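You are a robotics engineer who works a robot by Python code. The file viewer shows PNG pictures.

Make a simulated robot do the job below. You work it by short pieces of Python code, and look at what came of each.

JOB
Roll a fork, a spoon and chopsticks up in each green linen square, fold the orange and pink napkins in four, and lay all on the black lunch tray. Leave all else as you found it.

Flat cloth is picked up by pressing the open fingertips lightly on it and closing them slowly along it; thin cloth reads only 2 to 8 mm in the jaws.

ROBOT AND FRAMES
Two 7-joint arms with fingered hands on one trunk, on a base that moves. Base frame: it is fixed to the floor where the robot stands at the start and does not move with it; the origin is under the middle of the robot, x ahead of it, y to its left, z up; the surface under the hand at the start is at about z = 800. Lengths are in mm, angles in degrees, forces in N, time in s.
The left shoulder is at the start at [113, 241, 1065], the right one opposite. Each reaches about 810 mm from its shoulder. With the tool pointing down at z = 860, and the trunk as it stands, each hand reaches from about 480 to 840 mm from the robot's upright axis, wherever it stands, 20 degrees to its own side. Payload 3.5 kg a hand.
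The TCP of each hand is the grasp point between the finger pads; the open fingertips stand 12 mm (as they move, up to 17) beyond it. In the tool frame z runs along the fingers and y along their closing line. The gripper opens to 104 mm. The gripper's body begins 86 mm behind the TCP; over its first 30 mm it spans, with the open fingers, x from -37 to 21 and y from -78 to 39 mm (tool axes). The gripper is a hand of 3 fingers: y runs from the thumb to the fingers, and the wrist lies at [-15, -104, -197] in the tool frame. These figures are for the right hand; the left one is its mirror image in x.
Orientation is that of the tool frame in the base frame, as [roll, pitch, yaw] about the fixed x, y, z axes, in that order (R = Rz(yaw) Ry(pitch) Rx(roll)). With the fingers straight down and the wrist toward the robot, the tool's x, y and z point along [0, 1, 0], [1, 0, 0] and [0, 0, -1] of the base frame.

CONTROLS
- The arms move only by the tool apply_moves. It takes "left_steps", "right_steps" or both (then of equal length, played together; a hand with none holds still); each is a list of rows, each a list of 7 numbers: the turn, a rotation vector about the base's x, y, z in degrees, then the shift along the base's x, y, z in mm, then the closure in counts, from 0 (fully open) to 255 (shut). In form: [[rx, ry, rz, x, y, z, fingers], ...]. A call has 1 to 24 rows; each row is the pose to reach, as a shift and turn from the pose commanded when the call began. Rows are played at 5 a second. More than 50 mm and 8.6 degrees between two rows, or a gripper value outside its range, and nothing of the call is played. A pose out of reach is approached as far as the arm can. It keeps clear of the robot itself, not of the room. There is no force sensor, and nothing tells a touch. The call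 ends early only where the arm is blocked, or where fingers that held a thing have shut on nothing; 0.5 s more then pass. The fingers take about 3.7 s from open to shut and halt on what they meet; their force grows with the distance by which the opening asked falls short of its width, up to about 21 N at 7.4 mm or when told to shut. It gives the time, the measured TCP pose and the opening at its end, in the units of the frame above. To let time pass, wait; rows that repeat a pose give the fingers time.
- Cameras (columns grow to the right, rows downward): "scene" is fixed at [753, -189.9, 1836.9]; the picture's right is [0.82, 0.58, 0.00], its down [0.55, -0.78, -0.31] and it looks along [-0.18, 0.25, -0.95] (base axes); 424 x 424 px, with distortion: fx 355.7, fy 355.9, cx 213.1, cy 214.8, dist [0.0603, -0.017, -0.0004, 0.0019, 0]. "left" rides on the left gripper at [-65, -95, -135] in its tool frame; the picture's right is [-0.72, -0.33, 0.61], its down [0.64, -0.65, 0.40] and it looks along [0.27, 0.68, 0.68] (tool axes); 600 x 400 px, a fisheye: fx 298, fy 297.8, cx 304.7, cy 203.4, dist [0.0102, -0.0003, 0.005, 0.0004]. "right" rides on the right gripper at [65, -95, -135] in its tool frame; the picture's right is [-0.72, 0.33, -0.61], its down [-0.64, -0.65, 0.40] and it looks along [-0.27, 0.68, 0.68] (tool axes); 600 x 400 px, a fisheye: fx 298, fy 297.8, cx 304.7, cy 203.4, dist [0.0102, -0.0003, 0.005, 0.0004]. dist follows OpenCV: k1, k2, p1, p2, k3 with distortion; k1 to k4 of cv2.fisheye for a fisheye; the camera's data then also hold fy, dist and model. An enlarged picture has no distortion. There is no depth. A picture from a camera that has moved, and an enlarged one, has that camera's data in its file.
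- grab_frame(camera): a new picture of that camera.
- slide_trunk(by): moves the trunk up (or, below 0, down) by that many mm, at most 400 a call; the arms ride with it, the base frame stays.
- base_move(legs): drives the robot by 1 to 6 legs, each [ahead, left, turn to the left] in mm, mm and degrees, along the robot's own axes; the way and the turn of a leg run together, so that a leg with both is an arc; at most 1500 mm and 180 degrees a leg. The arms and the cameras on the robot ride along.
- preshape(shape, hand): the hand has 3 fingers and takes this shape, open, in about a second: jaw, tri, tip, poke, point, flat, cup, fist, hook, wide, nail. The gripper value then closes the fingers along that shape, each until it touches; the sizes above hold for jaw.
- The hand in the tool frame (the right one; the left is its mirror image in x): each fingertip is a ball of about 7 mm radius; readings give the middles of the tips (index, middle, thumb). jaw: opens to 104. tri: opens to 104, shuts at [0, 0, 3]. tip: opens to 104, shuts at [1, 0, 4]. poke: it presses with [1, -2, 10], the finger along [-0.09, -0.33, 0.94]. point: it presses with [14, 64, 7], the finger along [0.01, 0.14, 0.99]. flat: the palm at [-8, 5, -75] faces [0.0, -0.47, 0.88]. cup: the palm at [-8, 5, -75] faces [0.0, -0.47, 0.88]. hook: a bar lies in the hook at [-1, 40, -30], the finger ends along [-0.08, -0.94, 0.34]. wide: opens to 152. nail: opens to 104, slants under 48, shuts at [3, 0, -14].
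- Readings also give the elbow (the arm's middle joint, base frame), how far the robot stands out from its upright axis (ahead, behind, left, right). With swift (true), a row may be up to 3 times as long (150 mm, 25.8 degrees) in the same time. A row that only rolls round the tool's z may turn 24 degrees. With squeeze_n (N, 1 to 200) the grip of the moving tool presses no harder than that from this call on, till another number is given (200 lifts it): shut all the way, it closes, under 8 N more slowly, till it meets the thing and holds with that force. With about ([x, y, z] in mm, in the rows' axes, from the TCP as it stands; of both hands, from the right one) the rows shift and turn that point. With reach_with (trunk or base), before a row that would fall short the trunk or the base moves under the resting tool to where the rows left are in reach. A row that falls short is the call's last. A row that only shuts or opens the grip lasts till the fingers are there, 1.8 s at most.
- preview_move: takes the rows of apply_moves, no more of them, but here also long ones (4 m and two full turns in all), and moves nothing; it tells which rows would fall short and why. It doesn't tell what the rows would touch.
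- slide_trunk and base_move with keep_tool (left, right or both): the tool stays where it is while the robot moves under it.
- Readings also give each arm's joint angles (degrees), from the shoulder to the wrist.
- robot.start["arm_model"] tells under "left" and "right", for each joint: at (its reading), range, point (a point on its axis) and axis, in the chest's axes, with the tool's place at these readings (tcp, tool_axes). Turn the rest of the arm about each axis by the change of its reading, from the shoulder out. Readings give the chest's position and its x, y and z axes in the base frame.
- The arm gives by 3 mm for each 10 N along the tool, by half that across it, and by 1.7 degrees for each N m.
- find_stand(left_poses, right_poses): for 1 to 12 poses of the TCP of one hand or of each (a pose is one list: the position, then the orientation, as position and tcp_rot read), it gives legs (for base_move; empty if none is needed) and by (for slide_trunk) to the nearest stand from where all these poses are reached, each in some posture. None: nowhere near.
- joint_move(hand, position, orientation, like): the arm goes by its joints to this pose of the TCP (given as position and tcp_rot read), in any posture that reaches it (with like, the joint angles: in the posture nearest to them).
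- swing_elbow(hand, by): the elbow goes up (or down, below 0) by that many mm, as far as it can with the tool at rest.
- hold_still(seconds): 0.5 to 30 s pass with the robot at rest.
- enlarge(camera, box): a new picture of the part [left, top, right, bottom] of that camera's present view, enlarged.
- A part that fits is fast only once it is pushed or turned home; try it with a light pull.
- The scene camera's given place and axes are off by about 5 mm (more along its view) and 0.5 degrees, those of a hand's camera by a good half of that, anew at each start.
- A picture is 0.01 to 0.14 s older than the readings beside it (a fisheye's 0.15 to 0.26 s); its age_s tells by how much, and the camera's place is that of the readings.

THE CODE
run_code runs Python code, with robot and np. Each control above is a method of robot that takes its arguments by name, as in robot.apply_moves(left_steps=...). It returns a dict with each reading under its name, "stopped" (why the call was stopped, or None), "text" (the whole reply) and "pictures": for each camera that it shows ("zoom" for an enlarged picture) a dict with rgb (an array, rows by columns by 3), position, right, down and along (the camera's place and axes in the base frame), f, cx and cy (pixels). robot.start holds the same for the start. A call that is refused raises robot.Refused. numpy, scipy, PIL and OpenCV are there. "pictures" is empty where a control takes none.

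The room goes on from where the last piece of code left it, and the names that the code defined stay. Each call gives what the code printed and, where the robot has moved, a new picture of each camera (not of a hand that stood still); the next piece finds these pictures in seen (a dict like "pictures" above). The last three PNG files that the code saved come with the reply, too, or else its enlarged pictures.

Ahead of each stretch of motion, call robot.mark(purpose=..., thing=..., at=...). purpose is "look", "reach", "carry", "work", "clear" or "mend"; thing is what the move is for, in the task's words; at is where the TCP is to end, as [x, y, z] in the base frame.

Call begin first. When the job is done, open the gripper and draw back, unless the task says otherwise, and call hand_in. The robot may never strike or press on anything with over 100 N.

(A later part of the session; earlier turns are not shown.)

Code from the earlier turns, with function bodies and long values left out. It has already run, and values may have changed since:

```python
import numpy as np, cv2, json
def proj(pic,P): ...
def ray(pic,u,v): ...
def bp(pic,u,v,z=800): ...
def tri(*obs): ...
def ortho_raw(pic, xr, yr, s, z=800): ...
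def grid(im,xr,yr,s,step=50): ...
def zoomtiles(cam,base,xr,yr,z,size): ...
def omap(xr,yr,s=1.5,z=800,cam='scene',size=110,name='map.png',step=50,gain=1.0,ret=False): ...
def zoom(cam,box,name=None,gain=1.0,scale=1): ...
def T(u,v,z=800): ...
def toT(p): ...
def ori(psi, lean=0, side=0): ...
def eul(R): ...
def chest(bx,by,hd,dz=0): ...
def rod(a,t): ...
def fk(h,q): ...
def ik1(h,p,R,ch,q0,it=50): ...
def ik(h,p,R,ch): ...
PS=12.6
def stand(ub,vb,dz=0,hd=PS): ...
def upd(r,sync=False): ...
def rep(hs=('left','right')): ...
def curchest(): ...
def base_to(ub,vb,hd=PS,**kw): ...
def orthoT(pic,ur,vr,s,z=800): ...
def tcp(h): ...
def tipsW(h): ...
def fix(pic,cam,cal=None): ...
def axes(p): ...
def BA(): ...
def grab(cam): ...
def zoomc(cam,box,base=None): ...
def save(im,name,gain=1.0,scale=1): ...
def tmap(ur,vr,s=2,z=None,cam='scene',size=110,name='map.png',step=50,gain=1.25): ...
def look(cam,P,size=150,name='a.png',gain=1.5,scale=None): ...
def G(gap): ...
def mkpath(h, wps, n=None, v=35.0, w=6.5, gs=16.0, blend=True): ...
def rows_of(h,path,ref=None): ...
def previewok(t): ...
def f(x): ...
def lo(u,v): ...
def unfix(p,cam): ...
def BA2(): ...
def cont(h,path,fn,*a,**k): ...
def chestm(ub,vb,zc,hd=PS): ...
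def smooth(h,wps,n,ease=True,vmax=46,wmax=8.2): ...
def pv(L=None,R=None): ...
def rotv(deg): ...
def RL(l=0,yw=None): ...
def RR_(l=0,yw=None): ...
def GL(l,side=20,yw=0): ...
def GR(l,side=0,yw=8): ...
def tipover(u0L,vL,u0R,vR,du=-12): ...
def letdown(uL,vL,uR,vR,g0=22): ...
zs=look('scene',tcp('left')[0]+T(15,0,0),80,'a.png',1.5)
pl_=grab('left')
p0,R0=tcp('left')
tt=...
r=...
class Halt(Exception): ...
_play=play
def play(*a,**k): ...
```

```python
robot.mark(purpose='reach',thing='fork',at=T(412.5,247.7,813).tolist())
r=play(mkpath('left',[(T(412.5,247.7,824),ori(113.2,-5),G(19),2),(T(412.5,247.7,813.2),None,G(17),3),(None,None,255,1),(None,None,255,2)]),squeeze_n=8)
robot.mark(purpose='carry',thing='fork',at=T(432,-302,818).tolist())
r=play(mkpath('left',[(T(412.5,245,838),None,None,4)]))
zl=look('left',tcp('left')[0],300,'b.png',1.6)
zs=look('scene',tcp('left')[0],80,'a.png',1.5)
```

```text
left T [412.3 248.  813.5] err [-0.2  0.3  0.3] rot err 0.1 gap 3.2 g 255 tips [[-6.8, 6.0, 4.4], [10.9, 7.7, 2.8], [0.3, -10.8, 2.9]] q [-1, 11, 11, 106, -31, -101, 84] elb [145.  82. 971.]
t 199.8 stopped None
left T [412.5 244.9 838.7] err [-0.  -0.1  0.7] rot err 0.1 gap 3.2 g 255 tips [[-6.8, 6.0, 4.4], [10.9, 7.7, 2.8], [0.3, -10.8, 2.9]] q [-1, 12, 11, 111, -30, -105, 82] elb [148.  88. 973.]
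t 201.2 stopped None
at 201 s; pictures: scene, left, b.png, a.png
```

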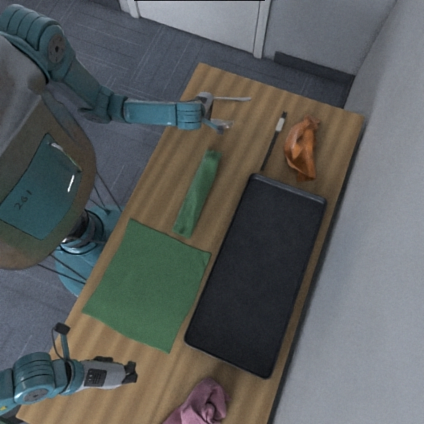

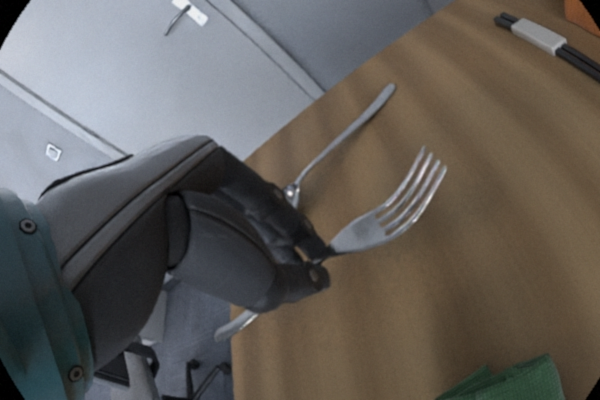

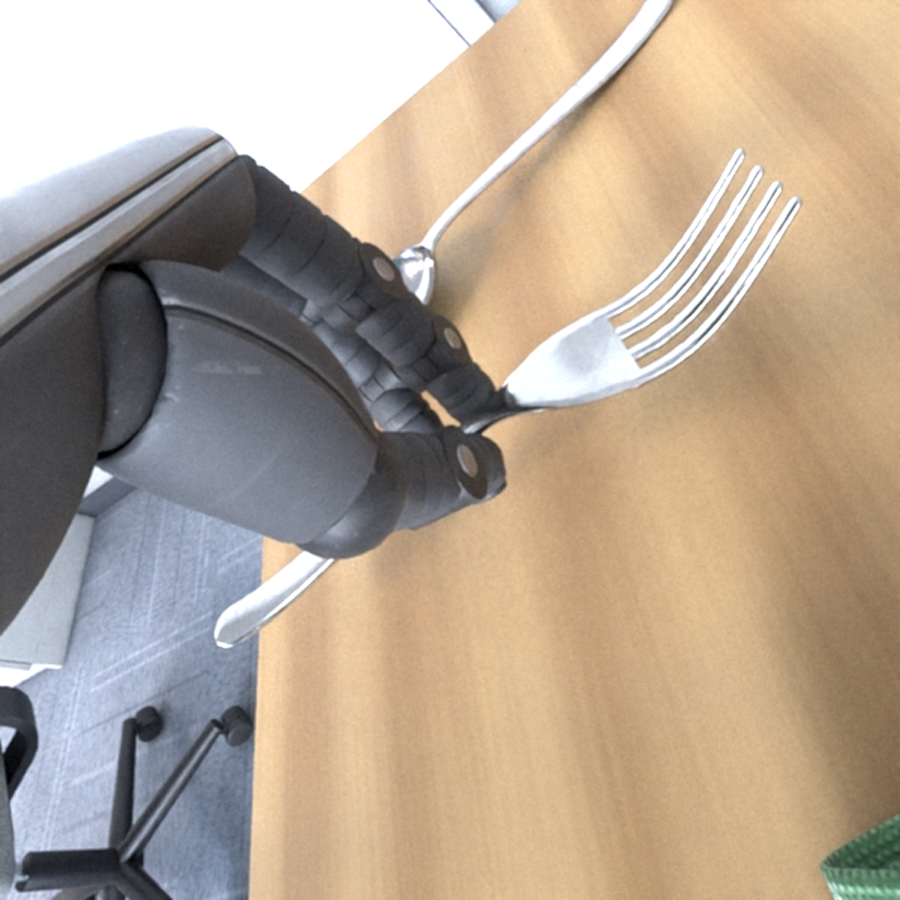

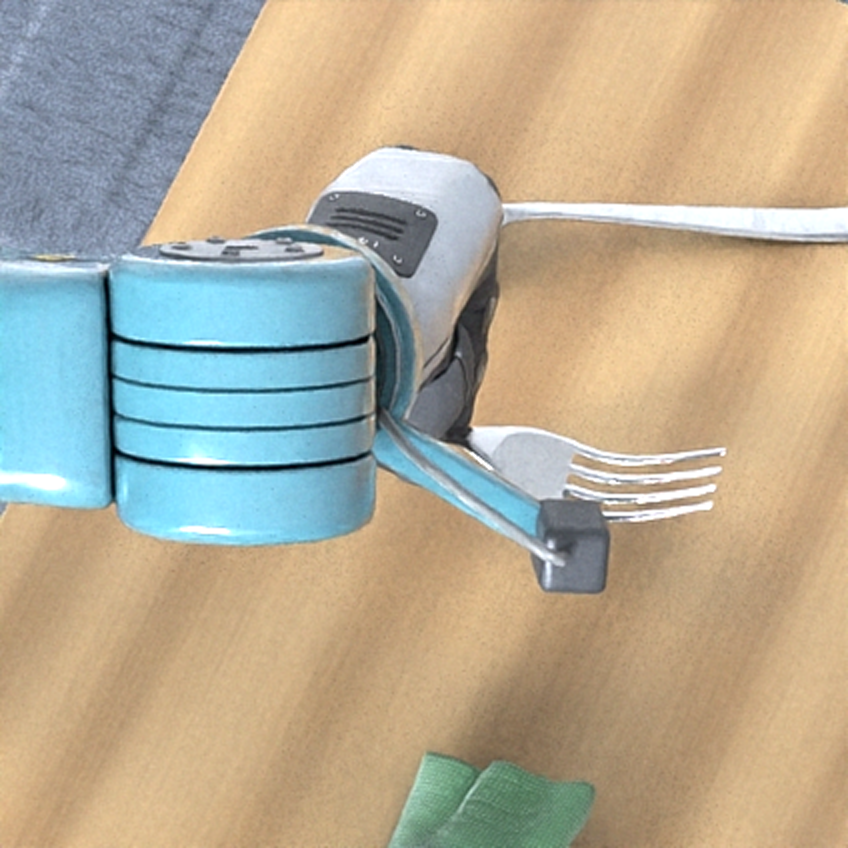

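```python
r=play(smooth('left',[(T(415,215,866),ori(106,-5),None),(T(440,-40,872),ori(56,-5),None),(T(434,-285,850),ori(14,-5),None),(T(432,-308,832),ori(PS,-5),None),(T(432,-308,817.5),None,None)],24))
zl=look('left',tcp('left')[0],300,'b.png',1.6)
```

```text
left T [ 431.7 -308.2  817.2] err [-0.3 -0.2 -0.3] rot err 0.3 gap 2.9 g 255 tips [[-6.8, 6.0, 4.4], [10.9, 7.7, 2.8], [0.3, -10.8, 2.9]] q [25, -2, -78, 93, -22, -91, 77] elb [257. -20. 988.]
t 206.4 stopped None
at 206 s; pictures: scene, left, b.png
```

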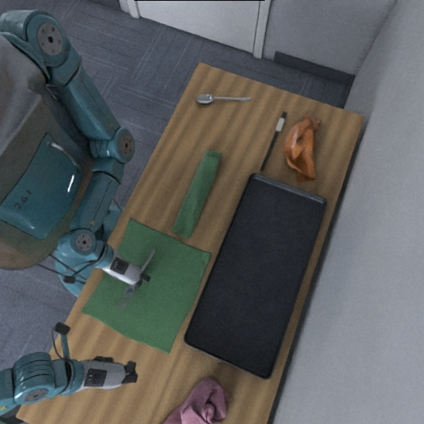

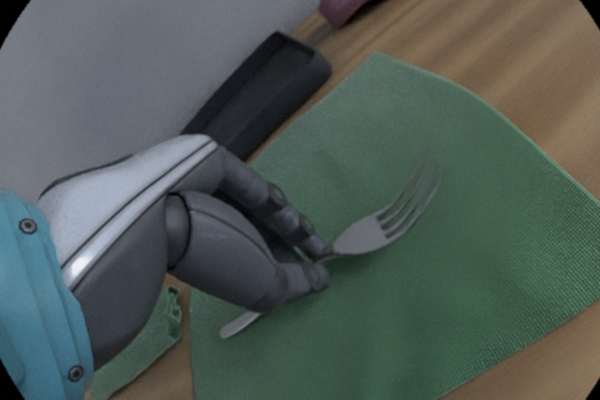

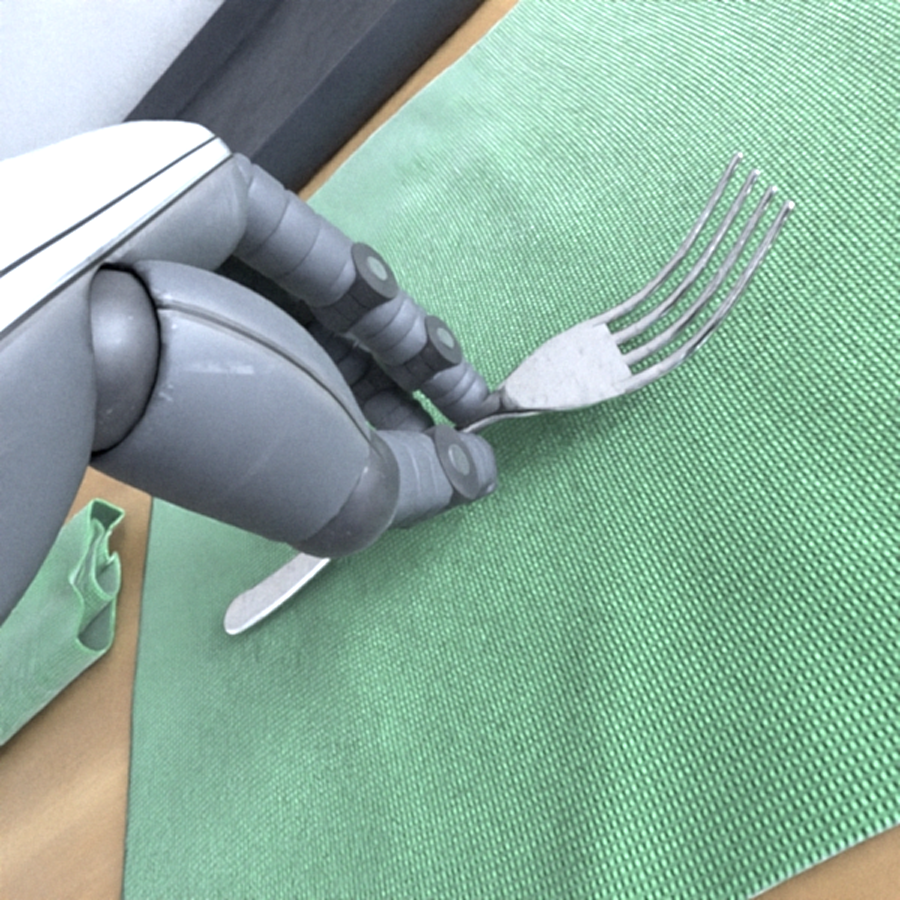

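```python
look('left',T(485,-138,810),70,'a.png',2.0)
tmap((320,540),(290,420),s=4.5,size=72,name='c.png',step=10,z=816);
tt=[('sp',T(405,344,818),ori(-54,-5))]
print([ (n,*[np.round(a) for a in ik('left',p,R,chestm(98.6,-219,1270))[0:4]]) for n,p,R in tt])
pv([[T(405,344,840),ori(-54,-5),200],[T(405,344,818),ori(-54,-5),200]])
```

```text
[('sp', array([   9.,   60.,   -6.,   44.,  109.,  -84., -116.]), np.float64(0.0), np.float64(31.0), np.int64(6))]
every row is in reach
at 206 s; pictures: scene, a.png, c.png
```

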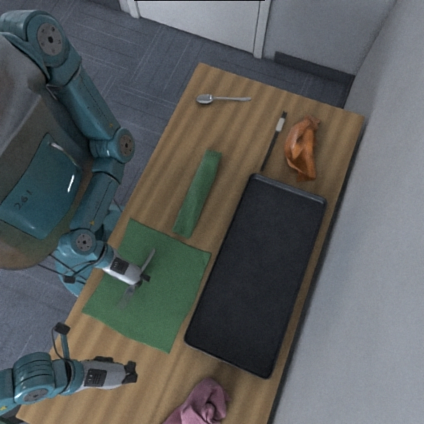

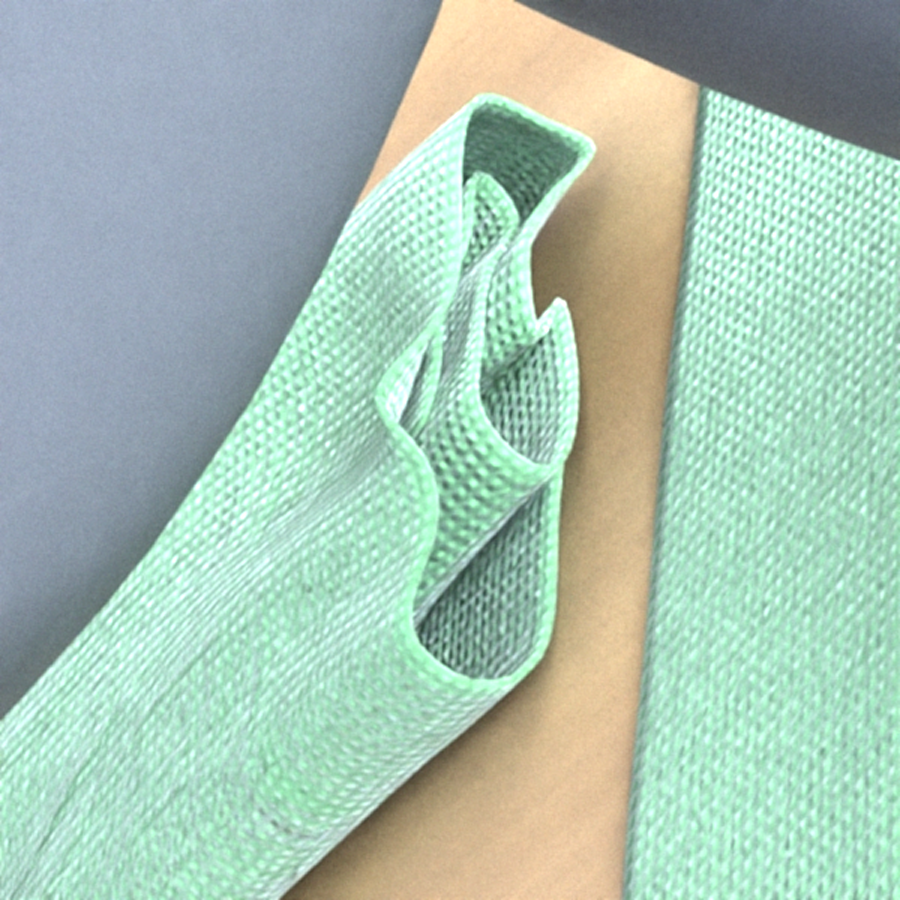

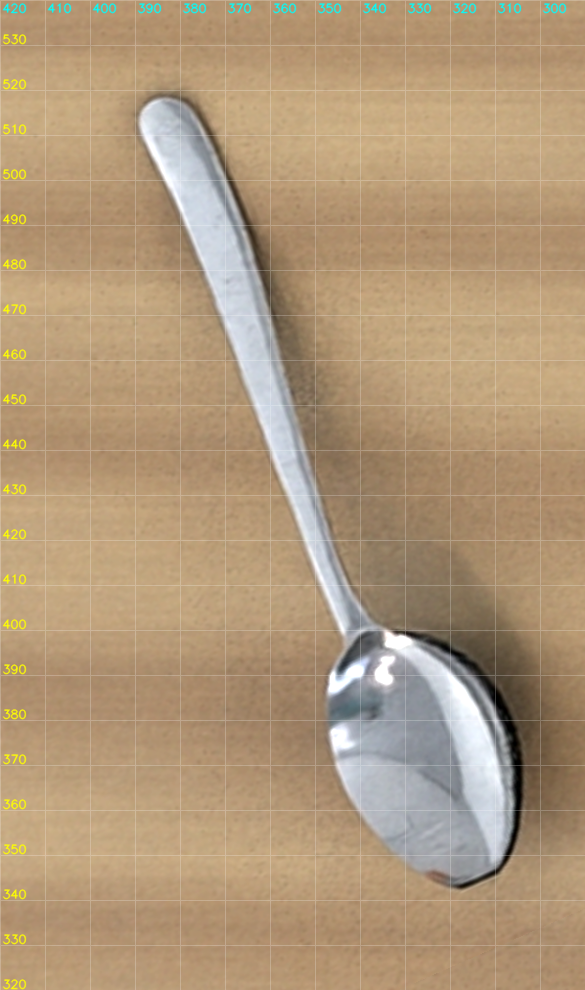

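```python
r=play(mkpath('left',[(None,None,G(20),1)]),quiet=True)
robot.mark(purpose='reach',thing='spoon',at=T(409.3,343.5,818).tolist())
r=play(smooth('left',[(T(432,-305,848),None,None),(T(440,0,885),ori(-15,-2),None),(T(412,325,862),ori(-50,0),None),(T(409.3,343.5,838),ori(-52.9,0),G(22))],22))
tmap((340,540),(300,420),s=5,cam='left',size=200,name='c.png',step=10,z=816,gain=1.7);
tmap((390,480),(-430,-180),s=4,size=72,name='b.png',step=20,z=806);
```

```text
left T [409.2 343.3 837.6] err [-0.1 -0.2 -0.4] rot err 0.3 gap 20.2 g 201 tips [[-5.7, 17.4, 4.2], [11.6, 17.5, 4.4], [-0.1, -18.7, 3.1]] q [37, 80, -74, 58, 149, -62, -119] elb [ 199.  311. 1204.]
t 214.2 stopped None
at 214 s; pictures: scene, left, c.png, b.png
```

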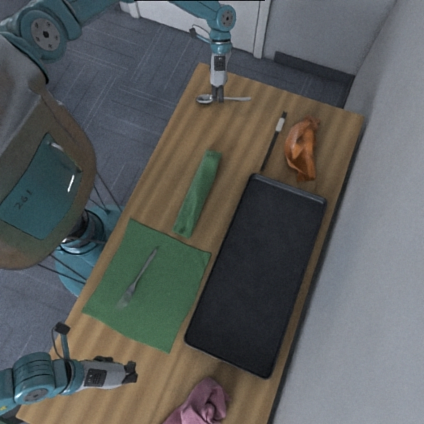

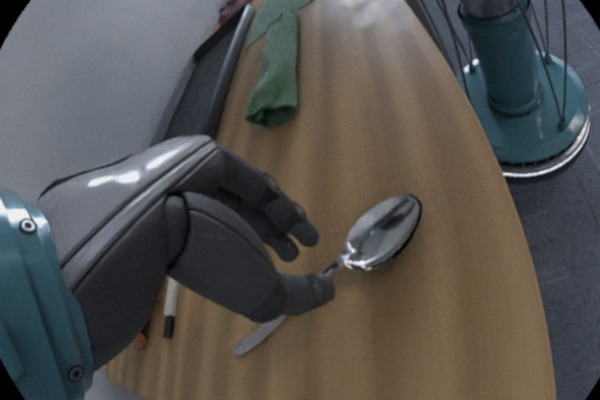

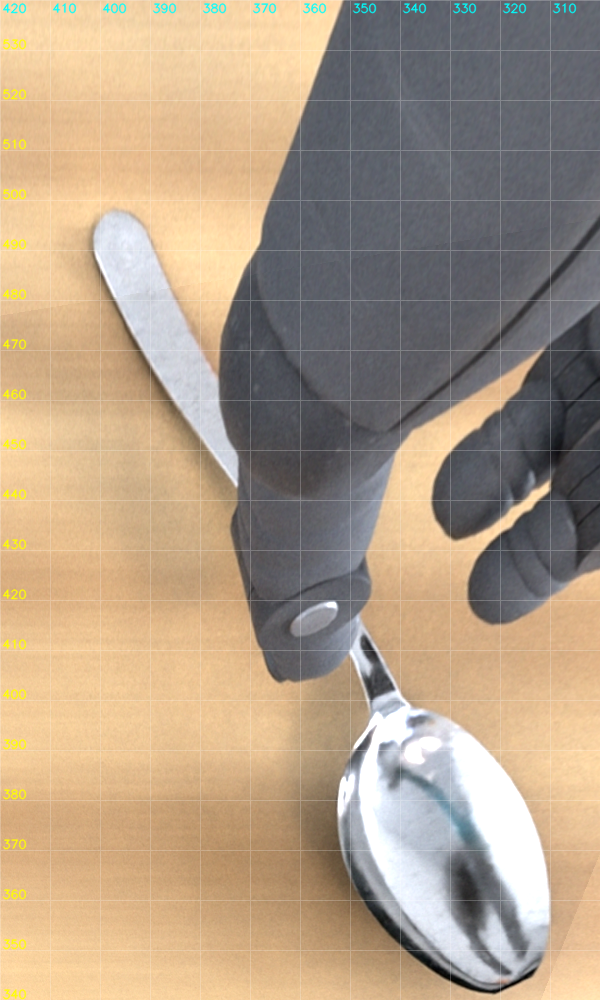

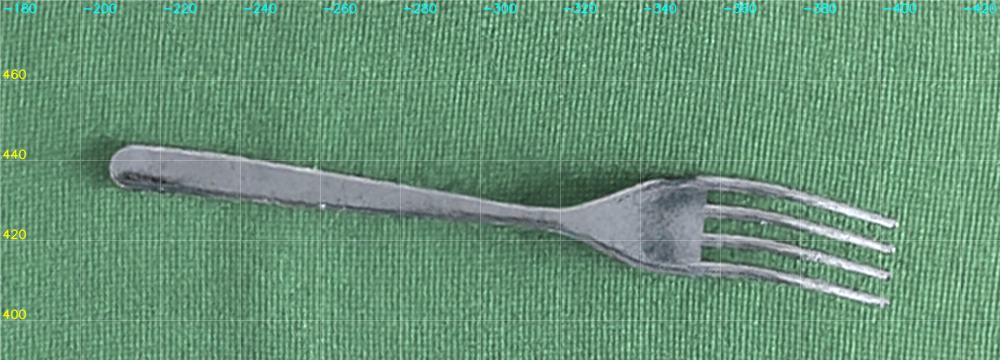

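```python
r=play(mkpath('left',[(T(409,345.2,816),None,G(16),4),(None,None,255,1),(None,None,255,2)]),squeeze_n=7)
robot.mark(purpose='carry',thing='spoon',at=T(432,-317,830).tolist())
r=play(mkpath('left',[(T(409,345.2,840),None,None,5)]))
zl=look('left',tcp('left')[0],280,'b.png',1.6)
zs=look('scene',tcp('left')[0]+T(15,0,0),80,'a.png',1.5)
```

```text
left T [409.1 345.2 815.9] err [ 0.1 -0.  -0.1] rot err 0.3 gap 0.0 g 255 tips [[-6.0, 3.7, 4.2], [11.5, 4.3, 3.2], [-0.1, -4.8, 1.7]] q [36, 76, -74, 52, 150, -63, -122] elb [ 209.  305. 1185.]
t 216.9 stopped None
left T [409.3 345.1 839.7] err [ 0.3 -0.1 -0.3] rot err 0.3 gap 0.0 g 255 tips [[-5.7, 3.3, 3.7], [11.0, 4.0, 3.5], [0.9, -4.9, 1.9]] q [37, 80, -73, 58, 148, -63, -119] elb [ 199.  312. 1204.]
t 218.3 stopped None
at 218 s; pictures: scene, left, b.png, a.png
```

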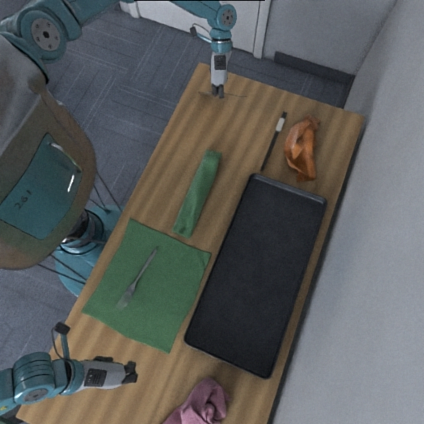

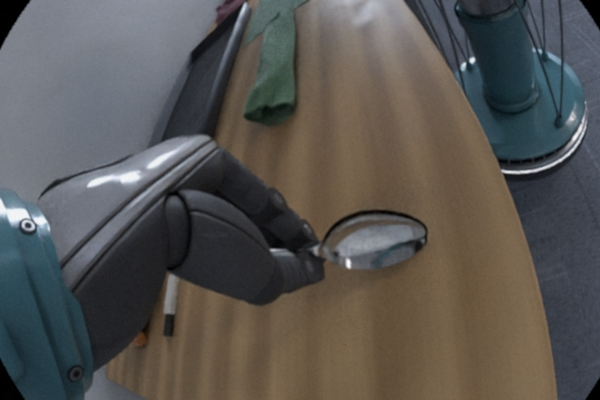

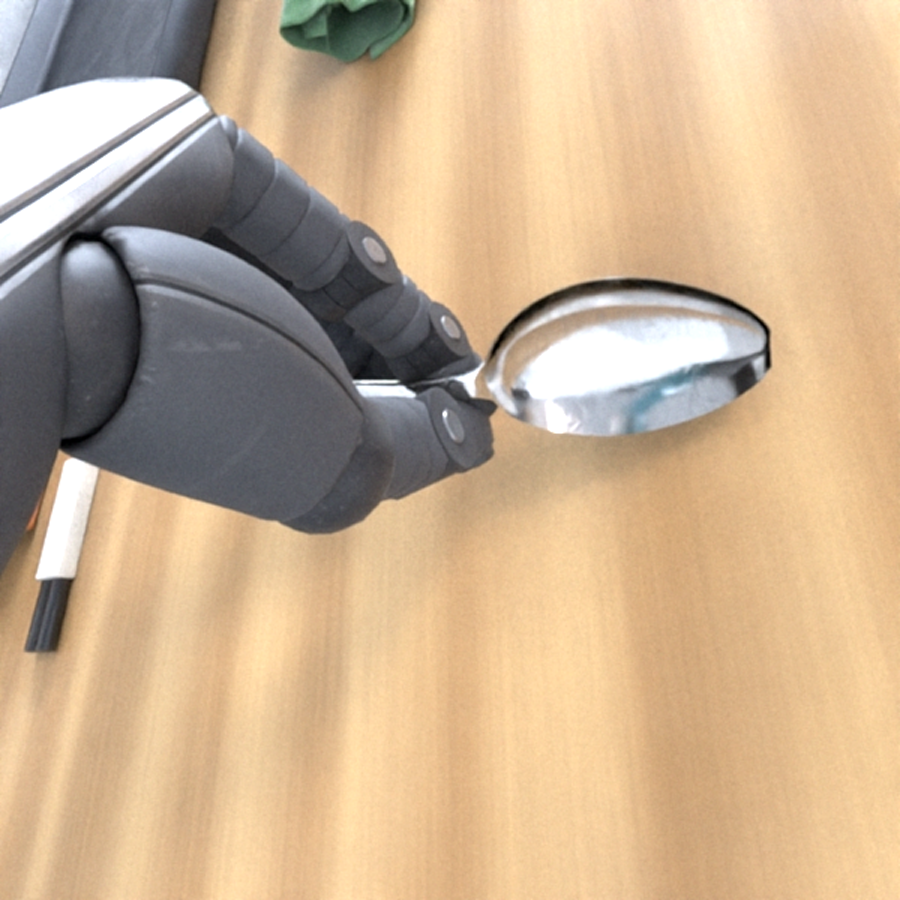

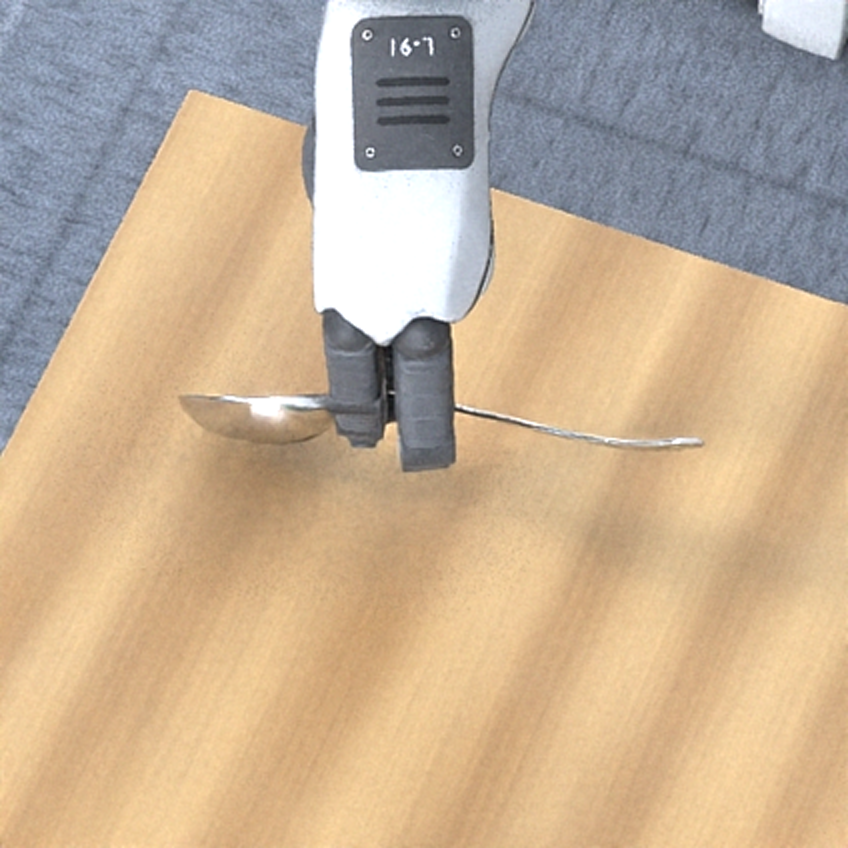

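```python
pl_=grab('left'); p0,R0=tcp('left')
tip,e=tri((zs,180/2,397/2),(pl_,428,233)); print('tip',np.round(toT(tip),1),np.round(R0.T@(tip-p0),1),e)
o,d=ray(zs,702/2,441/2)
for t in np.arange(1100,1300,4):
    q=o+d*t
    if abs(np.linalg.norm(q-tip)-191)<3: print(np.round(toT(q)),np.round(R0.T@(q-p0)),round(np.linalg.norm(q-tip)),np.round(proj(pl_,q)))
zr=look('right',p0,70,'a.png',1.6)
```

```text
tip [341.2 341.8 817.6] [-63.5 -25.2  21.8] [0.2, 0.2]
[517. 334. 895.] [ 94.  55. -55.] 192 [147. 248.]
[517. 336. 892.] [ 94.  53. -52.] 191 [150. 252.]
[516. 338. 889.] [ 94.  50. -48.] 189 [154. 256.]
at 218 s; pictures: a.png
```

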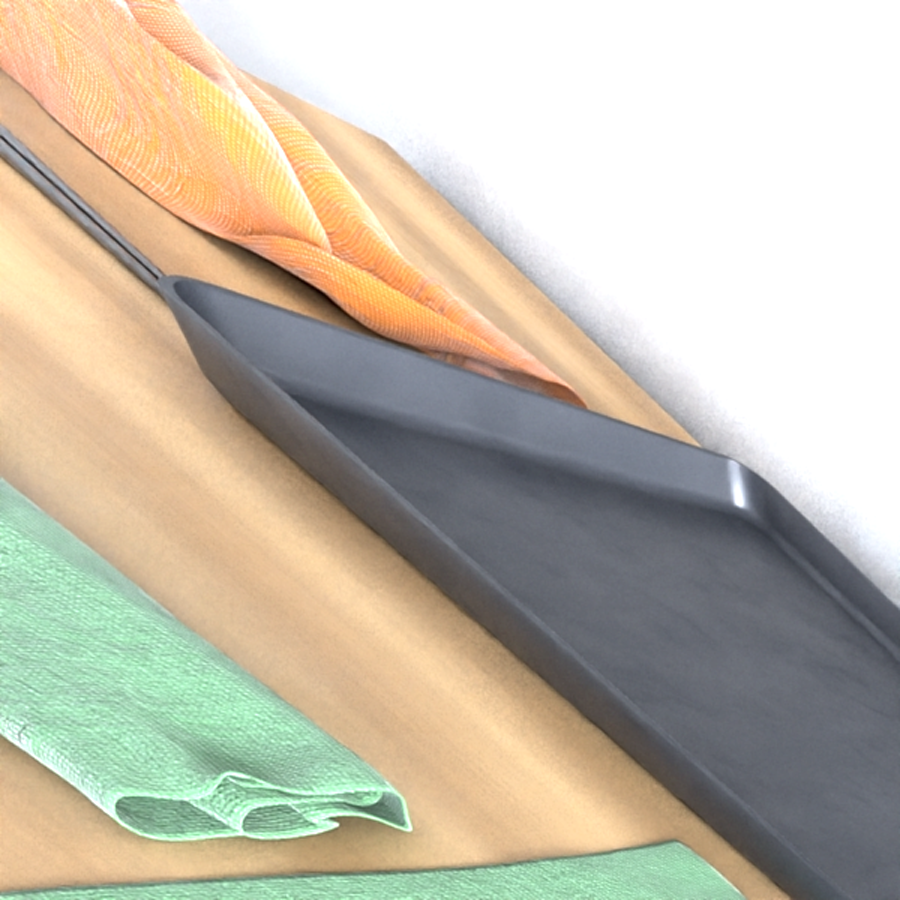

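```python
r=play(smooth('left',[(T(410,335,868),ori(-48,0,14),None)],7))
zs=look('scene',tcp('left')[0]+T(15,0,0),80,'a.png',1.5); pl_=grab('left')
```

```text
left T [410.3 335.2 867.9] err [ 0.3  0.2 -0.1] rot err 0.2 gap 0.0 g 255 tips [[-5.7, 3.3, 3.7], [11.2, 3.6, 3.1], [0.8, -5.8, 2.0]] q [45, 75, -72, 48, 140, -78, -102] elb [ 223.  304. 1194.]
t 220.0 stopped None
at 220 s; pictures: scene, left, a.png
```

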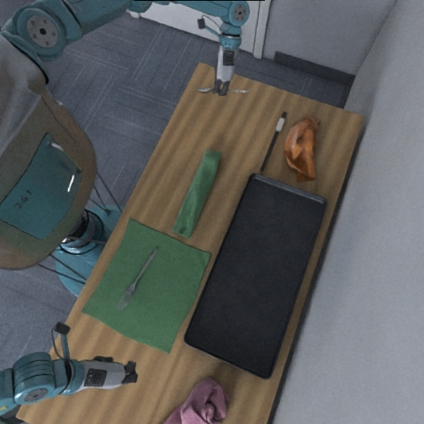

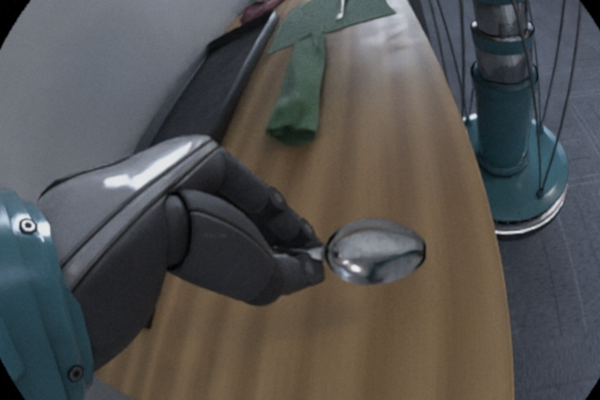

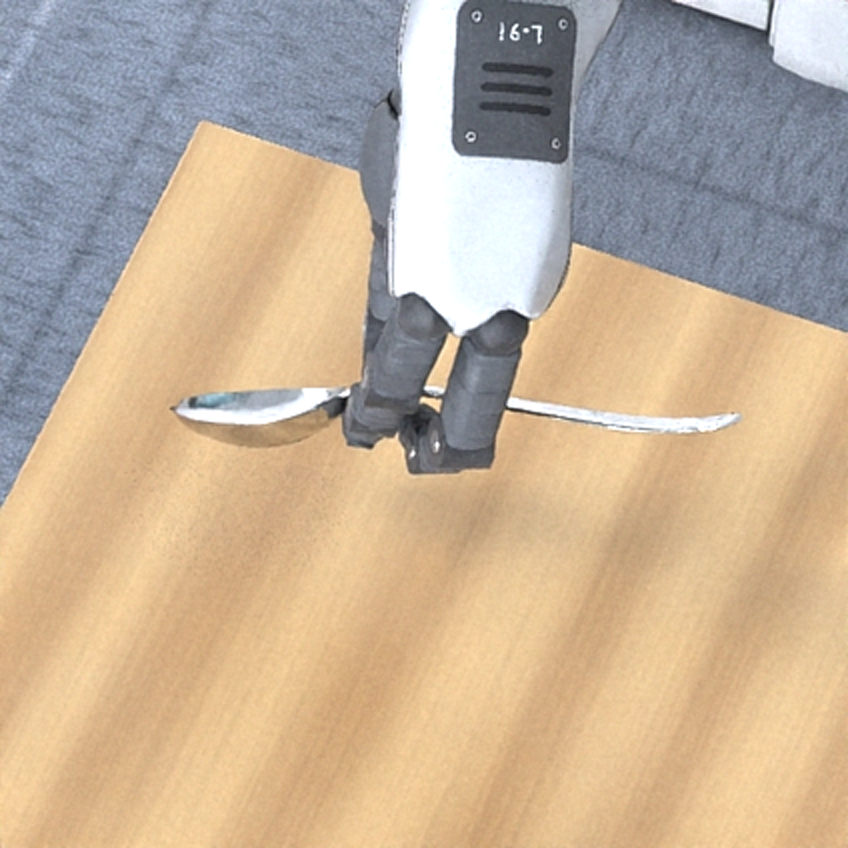

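```python
p0,R0=tcp('left')
tip,e=tri((zs,172/2,408/2),(pl_,426,247)); tipT=R0.T@(tip-p0); print('tip',np.round(toT(tip),1),np.round(tipT,1),e)
o,d=ray(zs,739/2,415/2); c=[o+d*t for t in np.arange(1000,1200,1.)]; c=[q for q in c if q[2]>tip[2]]
he=min(c,key=lambda q:abs(np.linalg.norm(q-tip)-191)); heT=R0.T@(he-p0); print(np.round(toT(he)),np.round(heT))
for ps in(25,30,35,40):
    R=ori(ps,0,14); a=toT(R@(heT-tipT)); print(ps,np.degrees(np.arctan2(a[1],a[0])),np.round(toT(R@tipT)),np.round(toT(R@heT)))
```

```text
tip [342.7 326.  847.8] [-56.8 -25.2  34.7] [0.3, 0.3]
[521. 341. 915.] [ 85.  49. -69.]
25 77.85833086518997 [-11. -67. -20.] [ 27. 108.  46.]
30 82.85833086518997 [ -5. -68. -20.] [ 17. 110.  46.]
35 87.85833086518996 [  1. -68. -20.] [  8. 111.  46.]
40 92.85833086518997 [  7. -68. -20.] [ -2. 111.  46.]
at 220 s; pictures: none, as the robot has not moved
```

```python
r=play(smooth('left',[(T(425,250,880),ori(-35,0,16),None),(T(432,-120,884),ori(12,0,18),None),(T(428,-305,866),ori(31,0,20),None),(T(428,-320,845),ori(32,0,20),None),(T(428,-320,828),None,None)],36))
zs=look('scene',T(430,-310,820),90,'a.png',1.5)
```

```text
left T [ 428.2 -319.5  827.7] err [ 0.2  0.5 -0.3] rot err 0.3 gap 0.0 g 255 tips [[-5.9, 2.5, 4.1], [11.2, 3.6, 3.1], [1.7, -6.3, 1.9]] q [26, 1, -81, 98, -19, -90, 107] elb [263.  -1. 989.]
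t 228.1 stopped None
at 228 s; pictures: scene, left, a.png
```

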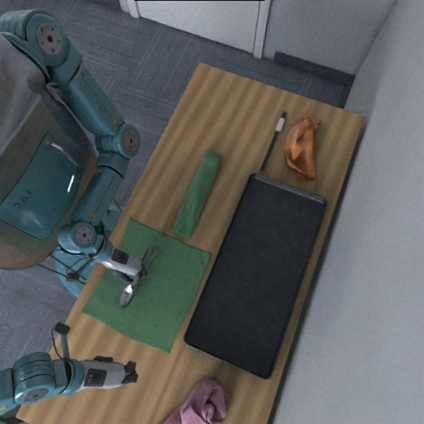

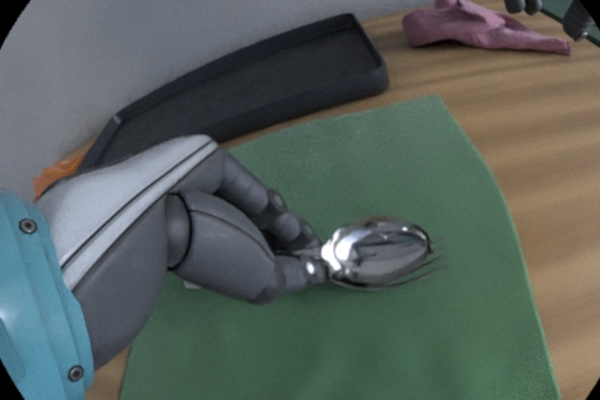

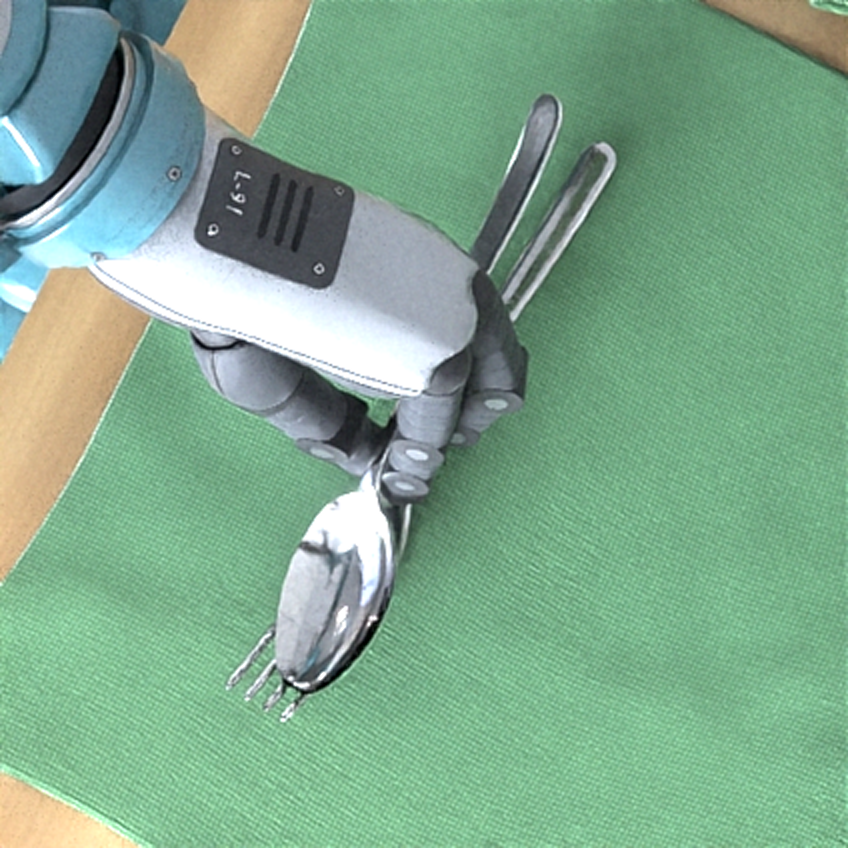

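```python
r=play(mkpath('left',[(T(429,-320,826),None,None,1),(None,None,G(26),1)]),quiet=True)
robot.mark(purpose='reach',thing='chopsticks',at=T(644,333,811).tolist())
r=play(smooth('left',[(T(429,-316,860),None,None),(T(500,-20,895),ori(20,0,8),None),(T(635,315,868),ori(PS,-3),G(30)),(T(644,333,836),ori(PS,-3),G(30))],22))
tmap((390,480),(-430,-180),s=4,size=72,name='b.png',step=20,z=810);
tmap((600,700),(150,410),s=4,cam='left',size=200,name='c.png',step=10,z=807,gain=1.7);
```

```text
left T [643.4 332.8 835.7] err [-0.6 -0.2 -0.3] rot err 0.1 gap 27.4 g 181 tips [[-5.1, 22.4, 4.1], [10.4, 22.1, 4.2], [-1.0, -21.1, 3.2]] q [48, 56, -57, 46, 97, -30, -29] elb [ 290.  255. 1140.]
t 236.5 stopped None
at 237 s; pictures: scene, left, b.png, c.png
```

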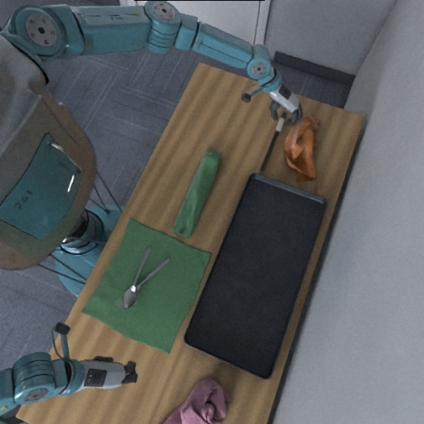

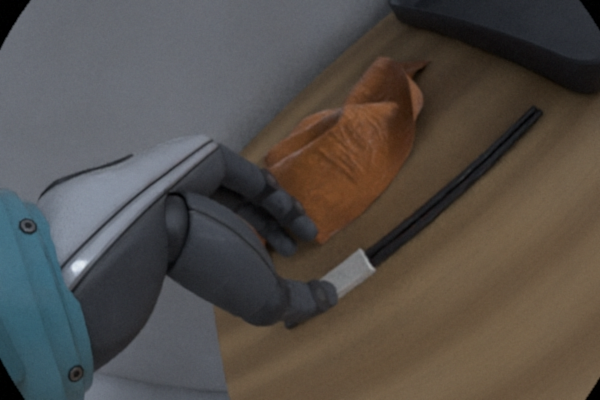

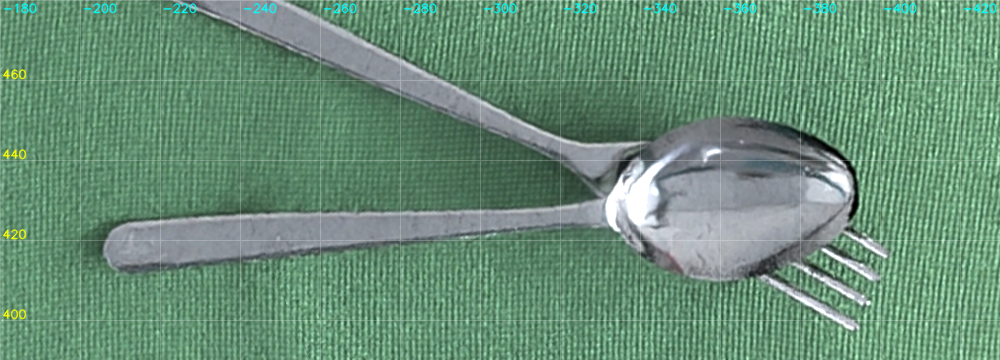

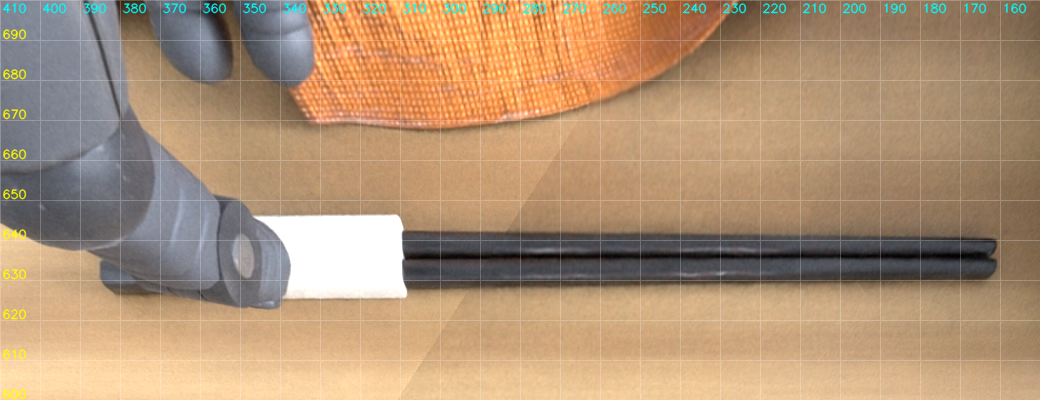

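```python
rep()
```

```text
left T [643.4 332.8 835.7] err [-0.6 -0.2 -0.3] rot err 0.1 gap 27.4 g 181 tips [[-5.1, 22.4, 4.1], [10.4, 22.1, 4.2], [-1.0, -21.1, 3.2]] q [48, 56, -57, 46, 97, -30, -29] elb [ 290.  255. 1140.]
right T [ 508.1 -504.   912. ] err [-0.  -0.1  0.3] rot err 0.0 gap 33.5 g 172 tips [[5.4, 23.5, 4.2], [-10.5, 24.4, 3.4], [0.1, -24.6, 2.4]] q [24, 70, -44, 124, 38, -53, 51] elb [ 208. -737. 1158.]
t 236.5 stopped None
at 237 s; pictures: none, as the robot has not moved
```

```python
z=look('left',T(640,333,806),170,'a.png')
tmap((560,720),(130,420),s=3,z=806,cam='left',size=200,name='map.png',step=20)
save(grab('scene')['rgb'],'s.png',1.3,2)
```

```text
at 237 s; pictures: a.png, map.png, s.png
```

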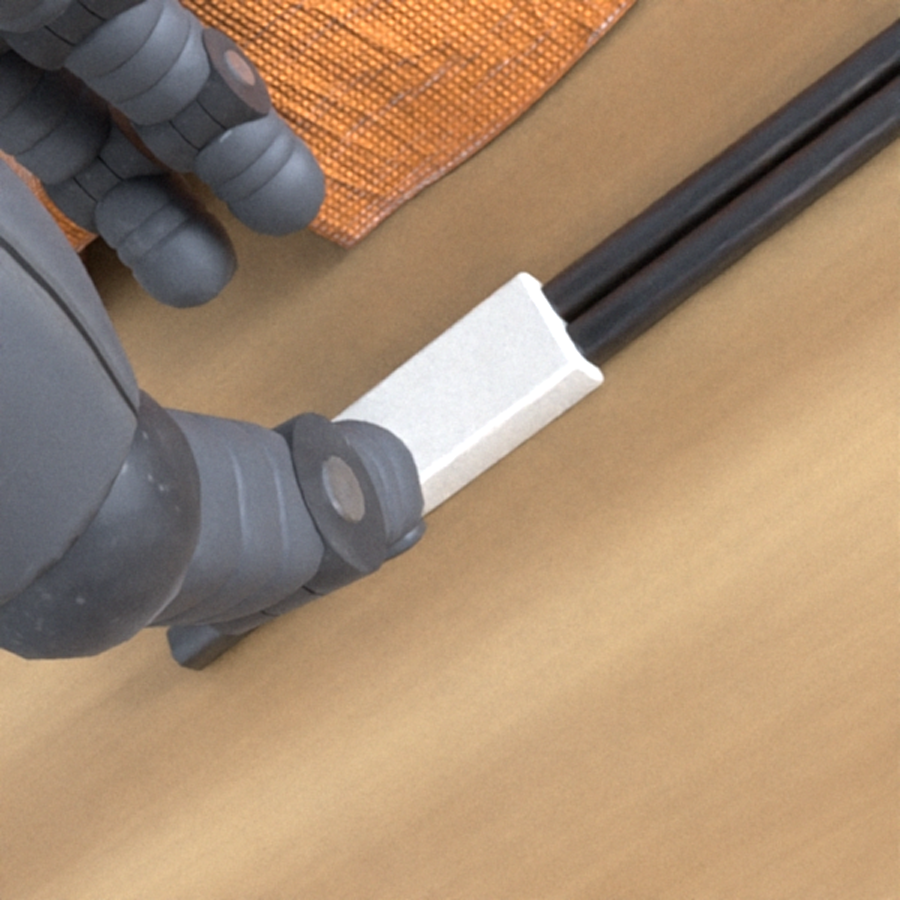

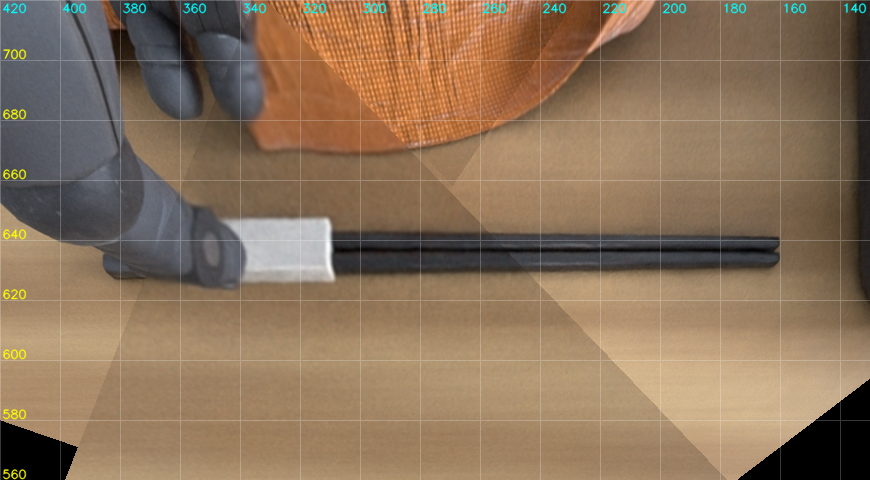

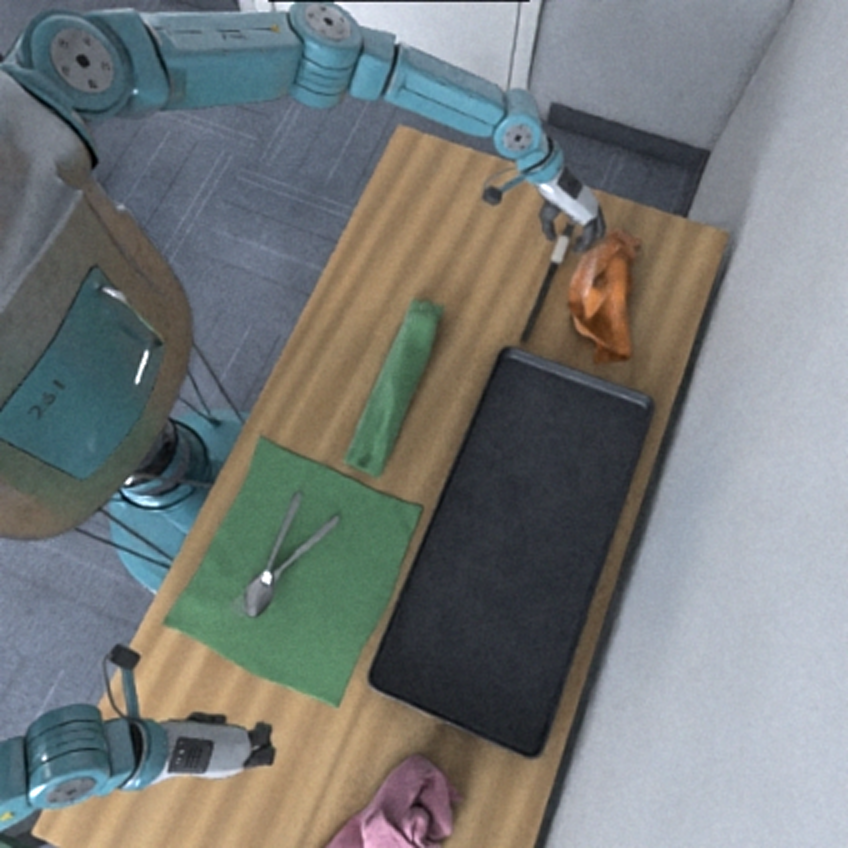

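```python
rep(['left'])
robot.mark(purpose='reach',thing='chopsticks',at=T(638.5,329,811).tolist())
L=mkpath('left',[(T(638.5,329,822),None,None,2),(T(638.5,329,811),None,None,3),(None,None,255,6)])
play(L,None,squeeze_n=8)
z=look('left',T(640,329,806),170,'a.png')
```

```text
left T [643.4 332.8 835.7] err [-0.6 -0.2 -0.3] rot err 0.1 gap 27.4 g 181 tips [[-5.1, 22.4, 4.1], [10.4, 22.1, 4.2], [-1.0, -21.1, 3.2]] q [48, 56, -57, 46, 97, -30, -29] elb [ 290.  255. 1140.]
t 236.5 stopped None
left T [639.  328.8 812.5] err [ 0.5 -0.2  1.5] rot err 0.2 gap 17.3 g 255 tips [[-5.5, 14.8, 3.7], [11.3, 15.0, 3.6], [0.7, -12.9, 2.2]] q [46, 53, -55, 42, 100, -28, -34] elb [ 293.  245. 1126.]
t 239.7 stopped None
at 240 s; pictures: scene, left, a.png
```

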